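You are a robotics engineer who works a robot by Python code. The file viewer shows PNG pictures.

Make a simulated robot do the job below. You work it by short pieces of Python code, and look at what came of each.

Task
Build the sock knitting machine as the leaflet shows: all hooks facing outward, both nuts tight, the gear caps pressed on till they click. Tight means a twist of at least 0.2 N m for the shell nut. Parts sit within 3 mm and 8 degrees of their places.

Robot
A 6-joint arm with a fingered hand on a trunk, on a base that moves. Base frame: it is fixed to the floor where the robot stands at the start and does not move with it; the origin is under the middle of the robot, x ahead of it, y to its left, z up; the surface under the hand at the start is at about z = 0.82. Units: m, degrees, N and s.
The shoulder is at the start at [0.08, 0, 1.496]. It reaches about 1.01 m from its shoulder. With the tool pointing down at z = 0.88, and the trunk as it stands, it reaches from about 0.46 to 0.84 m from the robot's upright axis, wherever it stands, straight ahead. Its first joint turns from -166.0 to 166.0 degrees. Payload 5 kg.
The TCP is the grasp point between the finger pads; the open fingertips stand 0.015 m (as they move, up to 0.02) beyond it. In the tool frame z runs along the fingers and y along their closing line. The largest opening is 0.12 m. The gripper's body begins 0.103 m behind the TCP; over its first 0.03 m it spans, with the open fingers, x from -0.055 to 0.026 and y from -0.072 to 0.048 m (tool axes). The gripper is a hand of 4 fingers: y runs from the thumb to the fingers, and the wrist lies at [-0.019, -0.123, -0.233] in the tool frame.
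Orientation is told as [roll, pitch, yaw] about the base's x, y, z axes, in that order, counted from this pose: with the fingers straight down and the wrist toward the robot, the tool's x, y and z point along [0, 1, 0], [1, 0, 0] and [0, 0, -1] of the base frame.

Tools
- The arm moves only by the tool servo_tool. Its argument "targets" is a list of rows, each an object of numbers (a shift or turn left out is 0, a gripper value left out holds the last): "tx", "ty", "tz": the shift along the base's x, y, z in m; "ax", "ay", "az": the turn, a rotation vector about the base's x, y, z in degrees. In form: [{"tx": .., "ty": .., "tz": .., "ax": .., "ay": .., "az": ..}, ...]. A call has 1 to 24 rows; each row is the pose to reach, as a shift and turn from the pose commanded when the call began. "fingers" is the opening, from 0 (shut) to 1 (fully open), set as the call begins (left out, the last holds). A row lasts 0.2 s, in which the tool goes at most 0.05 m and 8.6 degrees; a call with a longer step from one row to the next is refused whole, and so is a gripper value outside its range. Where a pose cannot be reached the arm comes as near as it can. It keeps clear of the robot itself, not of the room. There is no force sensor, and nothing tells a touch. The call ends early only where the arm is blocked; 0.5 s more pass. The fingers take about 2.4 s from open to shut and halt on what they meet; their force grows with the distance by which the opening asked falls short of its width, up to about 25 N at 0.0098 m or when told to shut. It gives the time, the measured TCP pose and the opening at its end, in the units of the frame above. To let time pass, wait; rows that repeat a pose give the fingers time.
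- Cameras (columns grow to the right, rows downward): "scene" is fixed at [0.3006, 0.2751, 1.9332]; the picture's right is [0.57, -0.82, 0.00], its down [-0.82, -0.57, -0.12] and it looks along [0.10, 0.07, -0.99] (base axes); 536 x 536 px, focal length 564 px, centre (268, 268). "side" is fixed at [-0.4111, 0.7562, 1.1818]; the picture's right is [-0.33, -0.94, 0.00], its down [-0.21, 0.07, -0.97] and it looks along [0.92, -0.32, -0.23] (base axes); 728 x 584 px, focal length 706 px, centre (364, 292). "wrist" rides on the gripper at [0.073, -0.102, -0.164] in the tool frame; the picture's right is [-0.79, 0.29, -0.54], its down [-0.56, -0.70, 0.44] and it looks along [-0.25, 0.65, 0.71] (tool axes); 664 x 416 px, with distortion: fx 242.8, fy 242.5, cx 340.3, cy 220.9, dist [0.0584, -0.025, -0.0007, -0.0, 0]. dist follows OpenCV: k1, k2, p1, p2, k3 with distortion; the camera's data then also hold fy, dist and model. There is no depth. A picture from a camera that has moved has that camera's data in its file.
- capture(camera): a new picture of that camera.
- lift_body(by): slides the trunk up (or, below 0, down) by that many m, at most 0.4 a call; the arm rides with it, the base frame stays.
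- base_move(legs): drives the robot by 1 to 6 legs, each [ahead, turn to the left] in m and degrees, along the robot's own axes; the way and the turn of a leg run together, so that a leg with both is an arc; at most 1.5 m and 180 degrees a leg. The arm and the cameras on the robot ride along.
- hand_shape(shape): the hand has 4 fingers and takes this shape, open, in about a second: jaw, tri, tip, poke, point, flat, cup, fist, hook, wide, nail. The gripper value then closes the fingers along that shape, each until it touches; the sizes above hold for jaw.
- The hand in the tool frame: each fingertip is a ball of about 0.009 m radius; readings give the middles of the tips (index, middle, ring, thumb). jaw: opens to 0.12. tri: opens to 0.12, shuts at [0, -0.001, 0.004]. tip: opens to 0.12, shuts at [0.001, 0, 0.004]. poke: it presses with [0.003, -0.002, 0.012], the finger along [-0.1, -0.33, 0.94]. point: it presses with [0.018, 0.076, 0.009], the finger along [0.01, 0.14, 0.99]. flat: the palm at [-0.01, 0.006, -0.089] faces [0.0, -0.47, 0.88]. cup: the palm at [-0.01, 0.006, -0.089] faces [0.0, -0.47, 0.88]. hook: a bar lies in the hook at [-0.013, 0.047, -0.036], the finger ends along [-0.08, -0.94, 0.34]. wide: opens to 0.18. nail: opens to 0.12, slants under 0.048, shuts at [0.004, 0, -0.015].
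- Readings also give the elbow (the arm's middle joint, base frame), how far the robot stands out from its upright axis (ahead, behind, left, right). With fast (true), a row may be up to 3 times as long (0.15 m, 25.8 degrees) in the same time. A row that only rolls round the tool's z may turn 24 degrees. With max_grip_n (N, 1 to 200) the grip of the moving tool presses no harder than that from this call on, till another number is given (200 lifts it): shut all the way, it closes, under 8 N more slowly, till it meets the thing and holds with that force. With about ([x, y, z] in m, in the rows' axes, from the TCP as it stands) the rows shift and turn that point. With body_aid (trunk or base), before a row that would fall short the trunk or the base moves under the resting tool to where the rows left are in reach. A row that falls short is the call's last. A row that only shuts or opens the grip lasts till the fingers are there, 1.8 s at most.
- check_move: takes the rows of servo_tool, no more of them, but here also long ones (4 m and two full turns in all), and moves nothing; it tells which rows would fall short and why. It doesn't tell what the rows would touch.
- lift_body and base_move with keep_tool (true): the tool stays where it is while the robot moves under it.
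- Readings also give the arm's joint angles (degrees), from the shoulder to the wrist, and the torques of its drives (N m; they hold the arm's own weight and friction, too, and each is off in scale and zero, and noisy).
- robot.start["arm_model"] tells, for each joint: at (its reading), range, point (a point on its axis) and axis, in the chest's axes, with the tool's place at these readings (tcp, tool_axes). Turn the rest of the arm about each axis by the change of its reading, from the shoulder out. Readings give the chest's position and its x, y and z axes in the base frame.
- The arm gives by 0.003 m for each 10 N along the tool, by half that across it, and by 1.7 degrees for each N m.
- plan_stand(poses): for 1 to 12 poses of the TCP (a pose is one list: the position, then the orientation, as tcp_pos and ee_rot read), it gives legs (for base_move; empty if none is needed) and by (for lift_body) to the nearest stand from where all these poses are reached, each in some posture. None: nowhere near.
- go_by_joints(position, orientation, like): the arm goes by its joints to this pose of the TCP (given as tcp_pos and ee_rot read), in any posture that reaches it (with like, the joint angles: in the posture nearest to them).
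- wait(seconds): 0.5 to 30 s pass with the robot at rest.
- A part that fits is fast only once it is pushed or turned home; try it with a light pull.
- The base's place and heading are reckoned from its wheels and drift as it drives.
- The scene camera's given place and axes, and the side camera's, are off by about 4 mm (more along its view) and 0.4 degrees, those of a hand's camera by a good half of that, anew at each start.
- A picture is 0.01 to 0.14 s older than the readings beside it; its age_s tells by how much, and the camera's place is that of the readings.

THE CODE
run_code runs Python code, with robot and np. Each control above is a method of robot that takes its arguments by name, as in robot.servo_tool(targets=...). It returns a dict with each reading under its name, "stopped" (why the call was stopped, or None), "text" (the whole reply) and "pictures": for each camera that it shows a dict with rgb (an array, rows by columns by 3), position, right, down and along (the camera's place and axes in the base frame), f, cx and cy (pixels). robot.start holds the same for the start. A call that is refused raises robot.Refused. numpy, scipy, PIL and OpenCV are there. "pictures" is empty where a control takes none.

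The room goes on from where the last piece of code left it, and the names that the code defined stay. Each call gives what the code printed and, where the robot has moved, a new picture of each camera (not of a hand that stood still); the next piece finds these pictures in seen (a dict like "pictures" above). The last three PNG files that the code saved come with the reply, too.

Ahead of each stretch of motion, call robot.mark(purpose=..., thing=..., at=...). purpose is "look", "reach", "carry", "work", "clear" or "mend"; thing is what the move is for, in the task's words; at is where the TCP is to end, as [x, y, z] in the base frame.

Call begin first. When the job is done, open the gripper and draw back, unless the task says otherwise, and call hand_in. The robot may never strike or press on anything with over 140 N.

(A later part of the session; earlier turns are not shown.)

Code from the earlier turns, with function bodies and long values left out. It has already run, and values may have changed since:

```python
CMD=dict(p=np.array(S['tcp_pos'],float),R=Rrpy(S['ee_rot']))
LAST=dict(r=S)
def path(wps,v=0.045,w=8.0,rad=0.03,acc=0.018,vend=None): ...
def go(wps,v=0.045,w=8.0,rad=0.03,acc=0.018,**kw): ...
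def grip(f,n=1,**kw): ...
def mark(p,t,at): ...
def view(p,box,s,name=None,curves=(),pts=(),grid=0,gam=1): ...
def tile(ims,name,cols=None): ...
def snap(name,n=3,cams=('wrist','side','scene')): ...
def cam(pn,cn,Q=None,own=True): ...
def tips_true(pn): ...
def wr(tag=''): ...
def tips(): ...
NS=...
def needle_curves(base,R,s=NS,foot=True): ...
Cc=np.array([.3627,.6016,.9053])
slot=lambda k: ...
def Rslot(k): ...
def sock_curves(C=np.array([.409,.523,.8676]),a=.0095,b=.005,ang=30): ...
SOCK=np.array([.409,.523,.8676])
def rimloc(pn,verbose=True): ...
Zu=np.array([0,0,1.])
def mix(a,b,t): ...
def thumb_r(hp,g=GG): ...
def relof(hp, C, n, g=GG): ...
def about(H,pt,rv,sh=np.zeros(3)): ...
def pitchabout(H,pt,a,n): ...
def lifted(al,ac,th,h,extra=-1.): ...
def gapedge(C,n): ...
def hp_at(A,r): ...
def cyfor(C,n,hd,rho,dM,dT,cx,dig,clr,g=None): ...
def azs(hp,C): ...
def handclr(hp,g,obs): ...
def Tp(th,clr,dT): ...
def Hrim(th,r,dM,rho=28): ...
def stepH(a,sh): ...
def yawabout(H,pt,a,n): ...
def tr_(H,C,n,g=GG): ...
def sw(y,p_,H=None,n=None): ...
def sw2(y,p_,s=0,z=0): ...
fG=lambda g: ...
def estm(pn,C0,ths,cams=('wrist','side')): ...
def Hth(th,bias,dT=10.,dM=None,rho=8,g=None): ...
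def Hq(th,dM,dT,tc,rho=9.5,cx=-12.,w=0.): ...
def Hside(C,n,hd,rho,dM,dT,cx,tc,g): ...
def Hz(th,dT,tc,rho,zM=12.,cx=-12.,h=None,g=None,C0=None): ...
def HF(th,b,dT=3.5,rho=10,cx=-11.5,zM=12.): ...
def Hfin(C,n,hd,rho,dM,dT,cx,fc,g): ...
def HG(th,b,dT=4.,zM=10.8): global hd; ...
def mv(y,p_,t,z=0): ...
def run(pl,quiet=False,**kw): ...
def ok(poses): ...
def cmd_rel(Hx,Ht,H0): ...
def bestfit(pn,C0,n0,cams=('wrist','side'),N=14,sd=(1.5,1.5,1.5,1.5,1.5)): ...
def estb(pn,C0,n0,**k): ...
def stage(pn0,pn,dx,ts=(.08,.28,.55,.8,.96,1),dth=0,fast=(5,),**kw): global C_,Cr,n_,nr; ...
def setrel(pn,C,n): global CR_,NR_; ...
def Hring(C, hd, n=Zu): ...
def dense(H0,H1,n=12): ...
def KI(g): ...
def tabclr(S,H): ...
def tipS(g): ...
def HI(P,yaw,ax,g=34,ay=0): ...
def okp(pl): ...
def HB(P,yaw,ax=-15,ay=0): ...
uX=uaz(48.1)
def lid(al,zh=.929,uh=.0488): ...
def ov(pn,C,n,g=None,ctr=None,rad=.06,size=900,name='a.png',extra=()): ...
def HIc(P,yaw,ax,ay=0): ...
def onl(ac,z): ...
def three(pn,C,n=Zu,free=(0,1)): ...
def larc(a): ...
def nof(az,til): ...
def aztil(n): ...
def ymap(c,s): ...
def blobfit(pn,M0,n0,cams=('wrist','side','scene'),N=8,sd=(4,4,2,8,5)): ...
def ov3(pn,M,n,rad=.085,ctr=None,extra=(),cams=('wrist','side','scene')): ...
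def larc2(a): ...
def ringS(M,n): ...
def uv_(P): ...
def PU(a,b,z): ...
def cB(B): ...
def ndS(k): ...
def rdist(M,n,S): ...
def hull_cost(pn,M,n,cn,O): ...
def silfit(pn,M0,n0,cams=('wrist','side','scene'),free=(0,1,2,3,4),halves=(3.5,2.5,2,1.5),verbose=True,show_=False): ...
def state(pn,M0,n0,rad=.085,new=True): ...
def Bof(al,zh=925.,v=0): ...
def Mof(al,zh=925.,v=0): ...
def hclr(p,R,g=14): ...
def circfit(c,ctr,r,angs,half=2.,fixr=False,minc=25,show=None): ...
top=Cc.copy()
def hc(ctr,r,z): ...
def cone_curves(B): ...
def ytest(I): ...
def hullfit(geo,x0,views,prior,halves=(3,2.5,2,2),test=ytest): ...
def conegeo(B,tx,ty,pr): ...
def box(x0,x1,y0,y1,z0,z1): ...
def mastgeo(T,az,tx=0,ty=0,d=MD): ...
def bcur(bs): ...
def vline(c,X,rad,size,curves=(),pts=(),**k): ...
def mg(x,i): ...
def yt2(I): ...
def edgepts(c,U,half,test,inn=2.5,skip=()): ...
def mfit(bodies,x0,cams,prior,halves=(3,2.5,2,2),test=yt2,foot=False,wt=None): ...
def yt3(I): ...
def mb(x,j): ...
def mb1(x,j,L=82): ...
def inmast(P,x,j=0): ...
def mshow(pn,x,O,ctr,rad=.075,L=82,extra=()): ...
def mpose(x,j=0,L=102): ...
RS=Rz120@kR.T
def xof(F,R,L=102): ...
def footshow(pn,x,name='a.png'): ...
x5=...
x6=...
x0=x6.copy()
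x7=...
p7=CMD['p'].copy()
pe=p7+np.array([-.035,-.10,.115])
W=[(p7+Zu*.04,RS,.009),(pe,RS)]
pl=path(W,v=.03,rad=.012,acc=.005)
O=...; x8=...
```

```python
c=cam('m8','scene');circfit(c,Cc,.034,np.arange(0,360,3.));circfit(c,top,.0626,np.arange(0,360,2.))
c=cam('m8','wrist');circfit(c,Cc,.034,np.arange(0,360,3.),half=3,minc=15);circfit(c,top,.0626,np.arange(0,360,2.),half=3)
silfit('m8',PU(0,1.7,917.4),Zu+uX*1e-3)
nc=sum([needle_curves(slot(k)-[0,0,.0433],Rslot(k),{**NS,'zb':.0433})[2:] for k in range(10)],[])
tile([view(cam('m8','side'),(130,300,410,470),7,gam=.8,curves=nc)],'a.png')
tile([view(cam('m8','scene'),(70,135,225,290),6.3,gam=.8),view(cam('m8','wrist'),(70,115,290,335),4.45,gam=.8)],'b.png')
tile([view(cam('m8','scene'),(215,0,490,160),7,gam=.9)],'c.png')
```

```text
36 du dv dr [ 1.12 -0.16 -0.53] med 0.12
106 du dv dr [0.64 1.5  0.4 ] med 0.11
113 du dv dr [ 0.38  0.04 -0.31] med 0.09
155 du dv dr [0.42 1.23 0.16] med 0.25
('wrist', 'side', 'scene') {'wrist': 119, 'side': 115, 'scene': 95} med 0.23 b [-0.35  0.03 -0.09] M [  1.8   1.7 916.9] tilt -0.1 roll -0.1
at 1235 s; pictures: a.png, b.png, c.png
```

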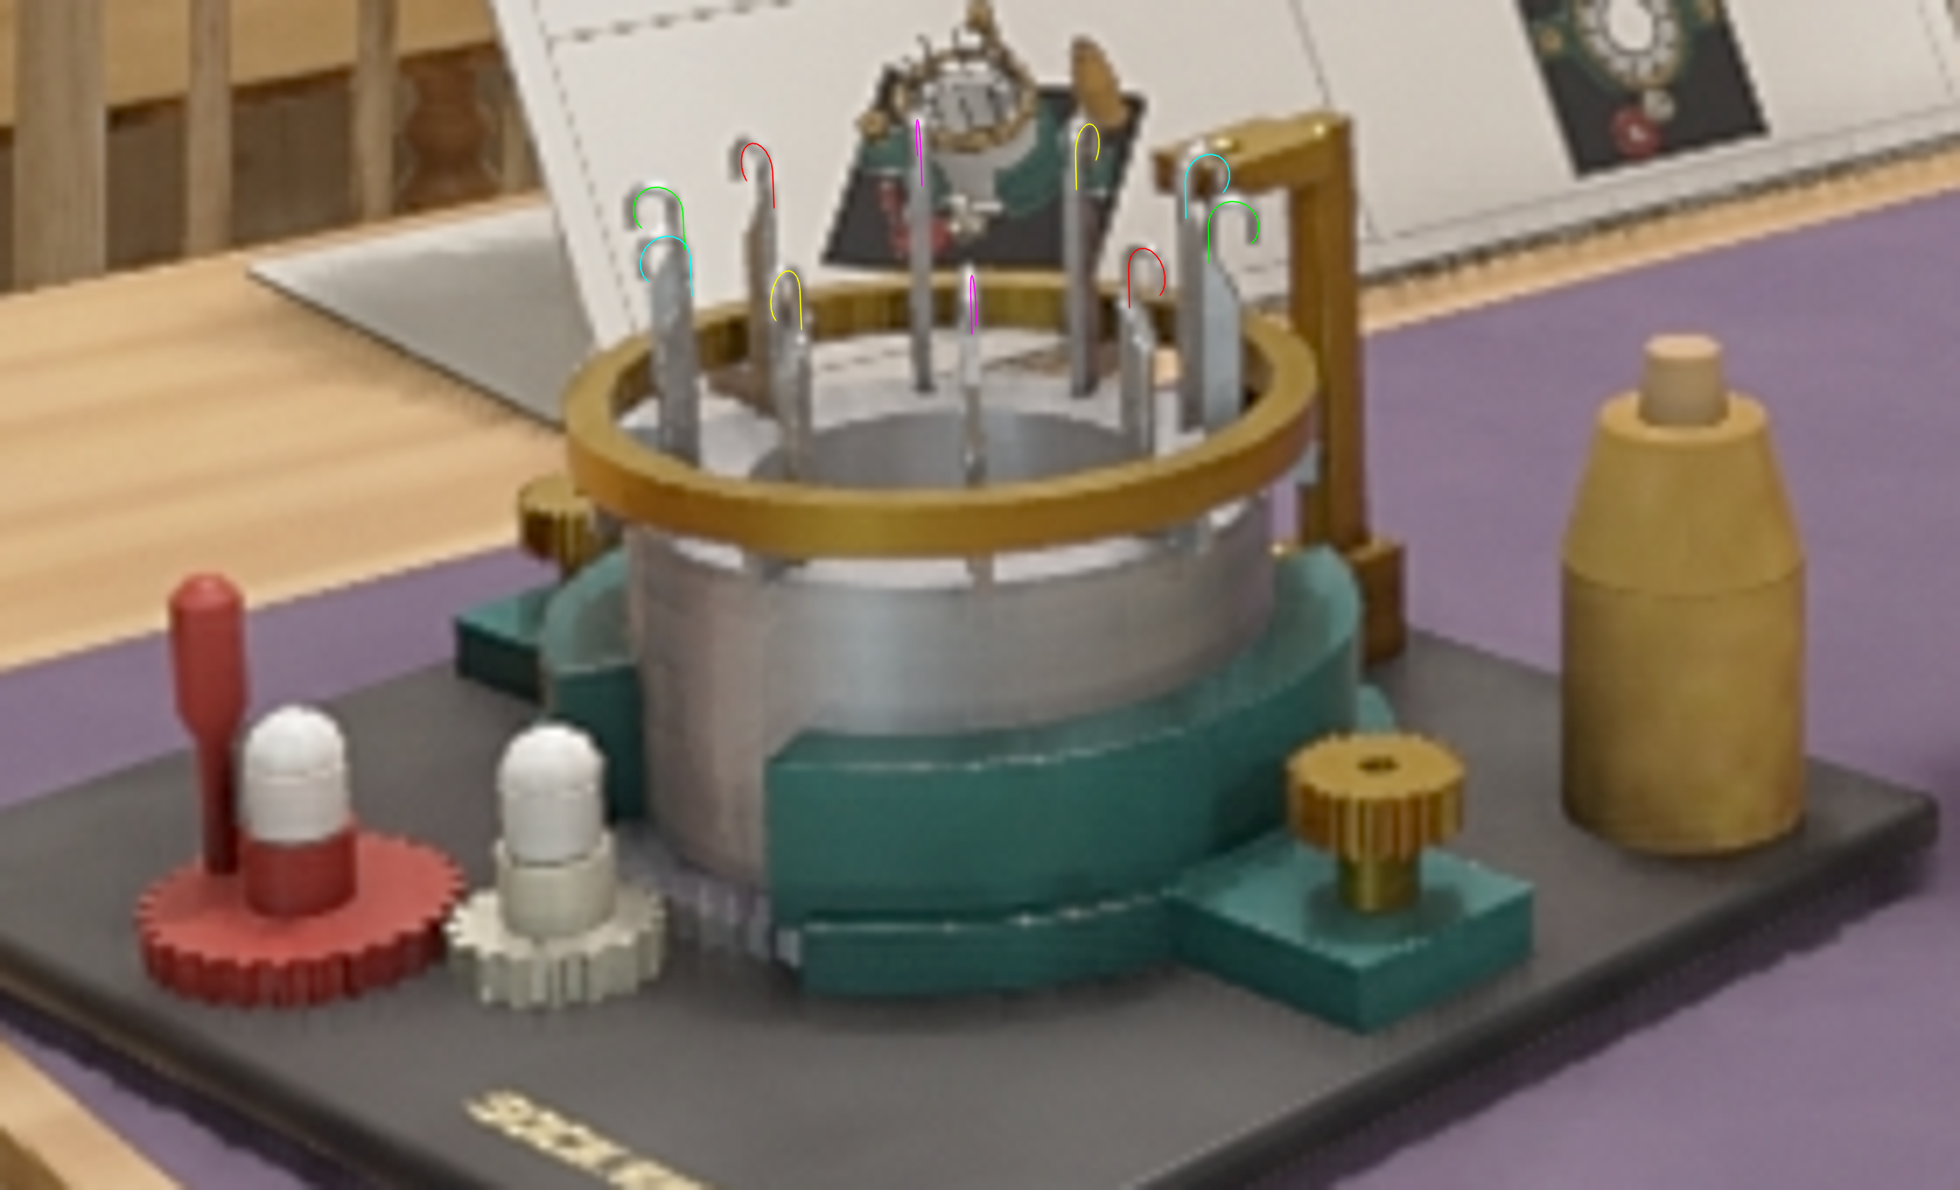

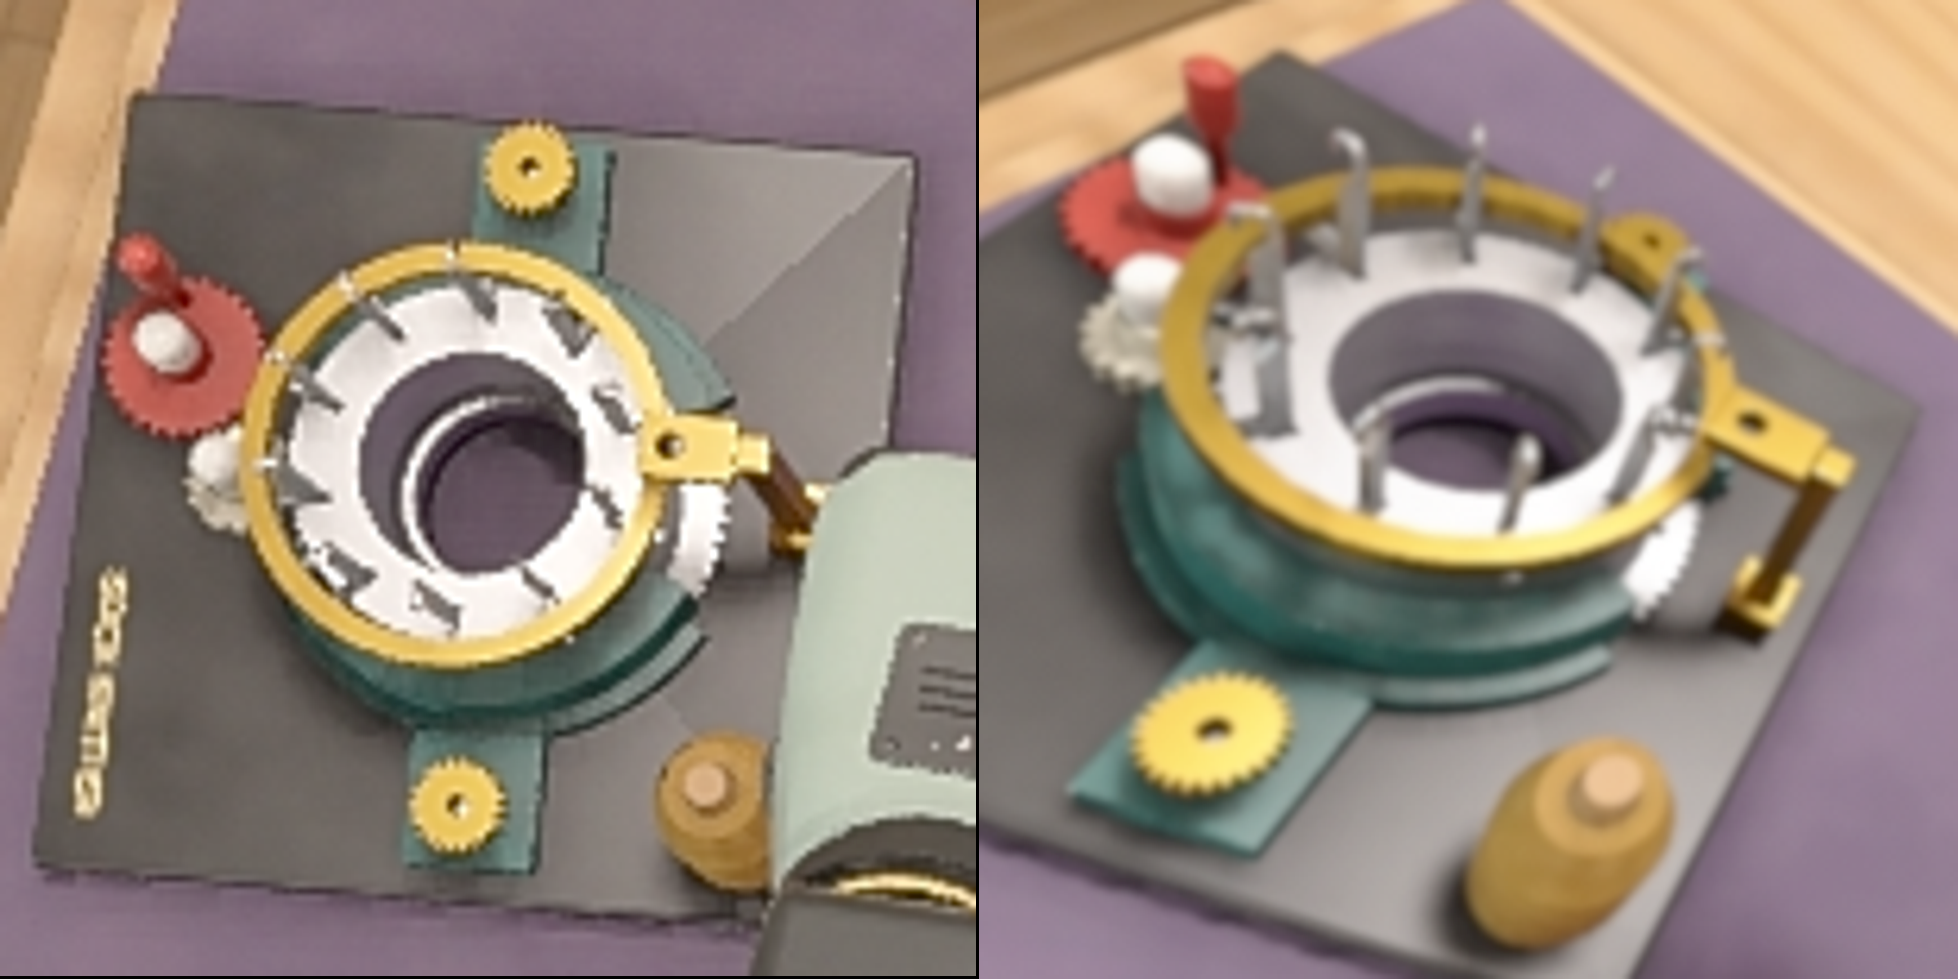

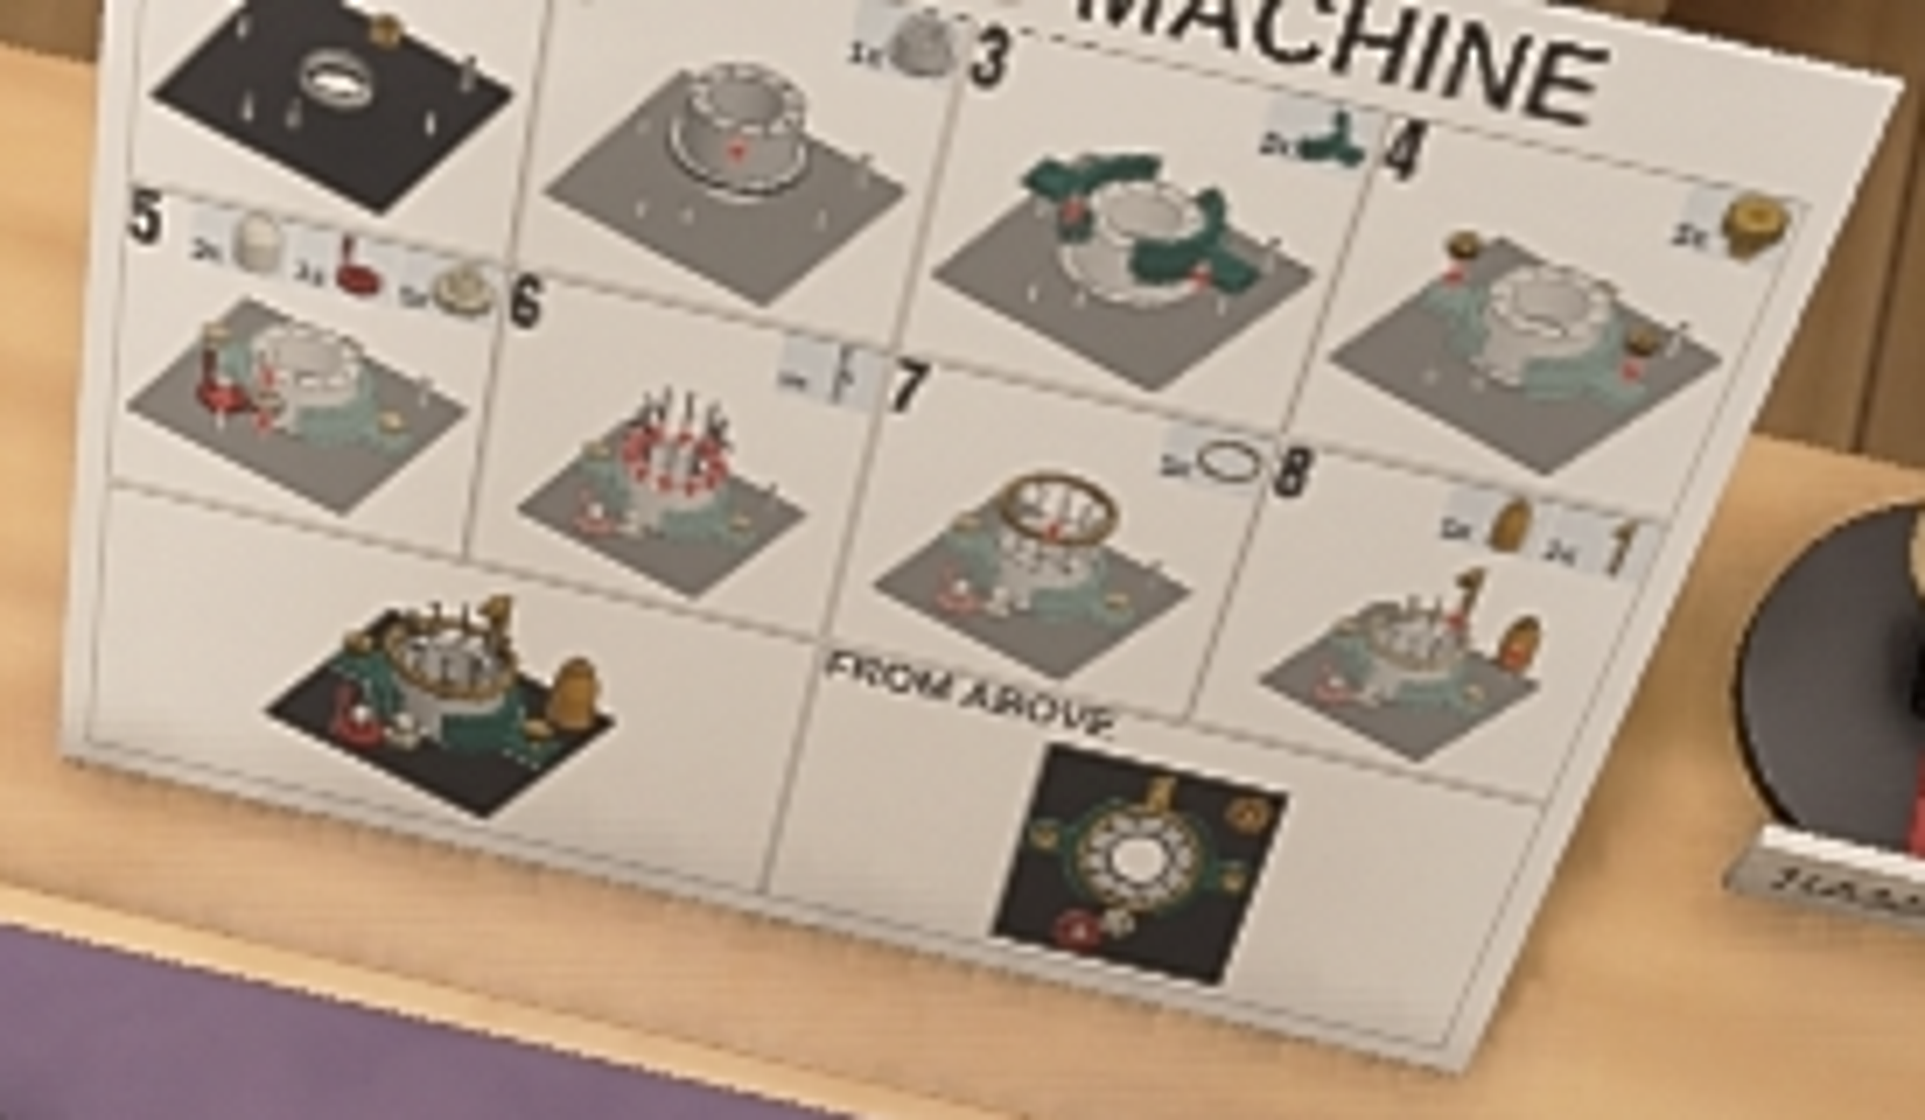

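```python
pe2=CMD['p']+np.array([.01,-.11,.02])
mark('clear','sock knitting machine',pe2)
pl=path([(pe2,RS)],v=.014,acc=.004);print(len(pl),okp(pl))
run(pl,fingers=1)
print(LAST['r']['grip_width'])
```

```text
10 ok
t 1237.7 tcp [0.3831, 0.3141, 1.0685] [1.4, -3.1, 24.9] err mm [ 0.3  0.2 -1.1] deg [ 0.16 -0.39 -0.13] w 0.1161 stop None
   q [12.5, -5.5, 0.0, 138.4, 13.9, -94.6, -13.5] tq [-1.07, 8.19, 0.92, 9.32, 0.32, 1.11, 0.21] chest [-0.0795, 0.1854, 1.5]
0.1161
at 1238 s; pictures: scene, wrist, side
```

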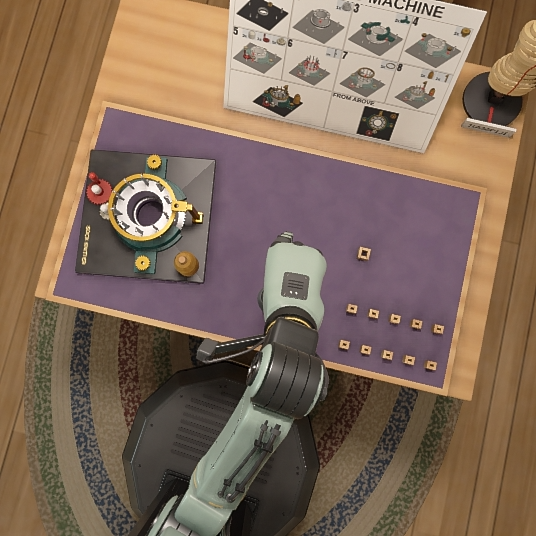

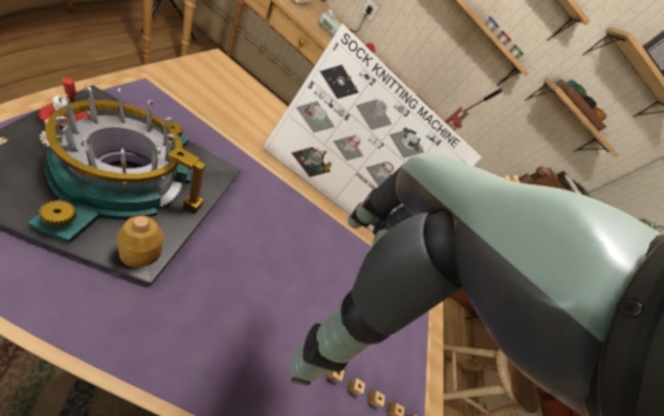

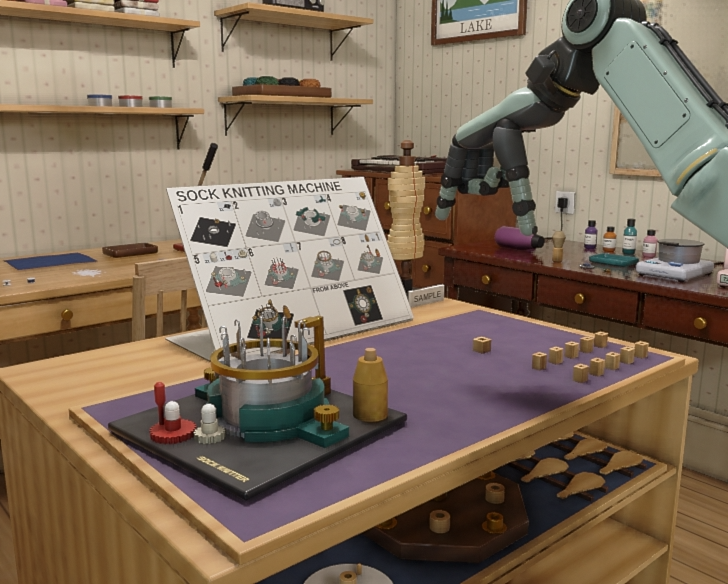

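Request:
hand_in()

```text
Handed in.
```

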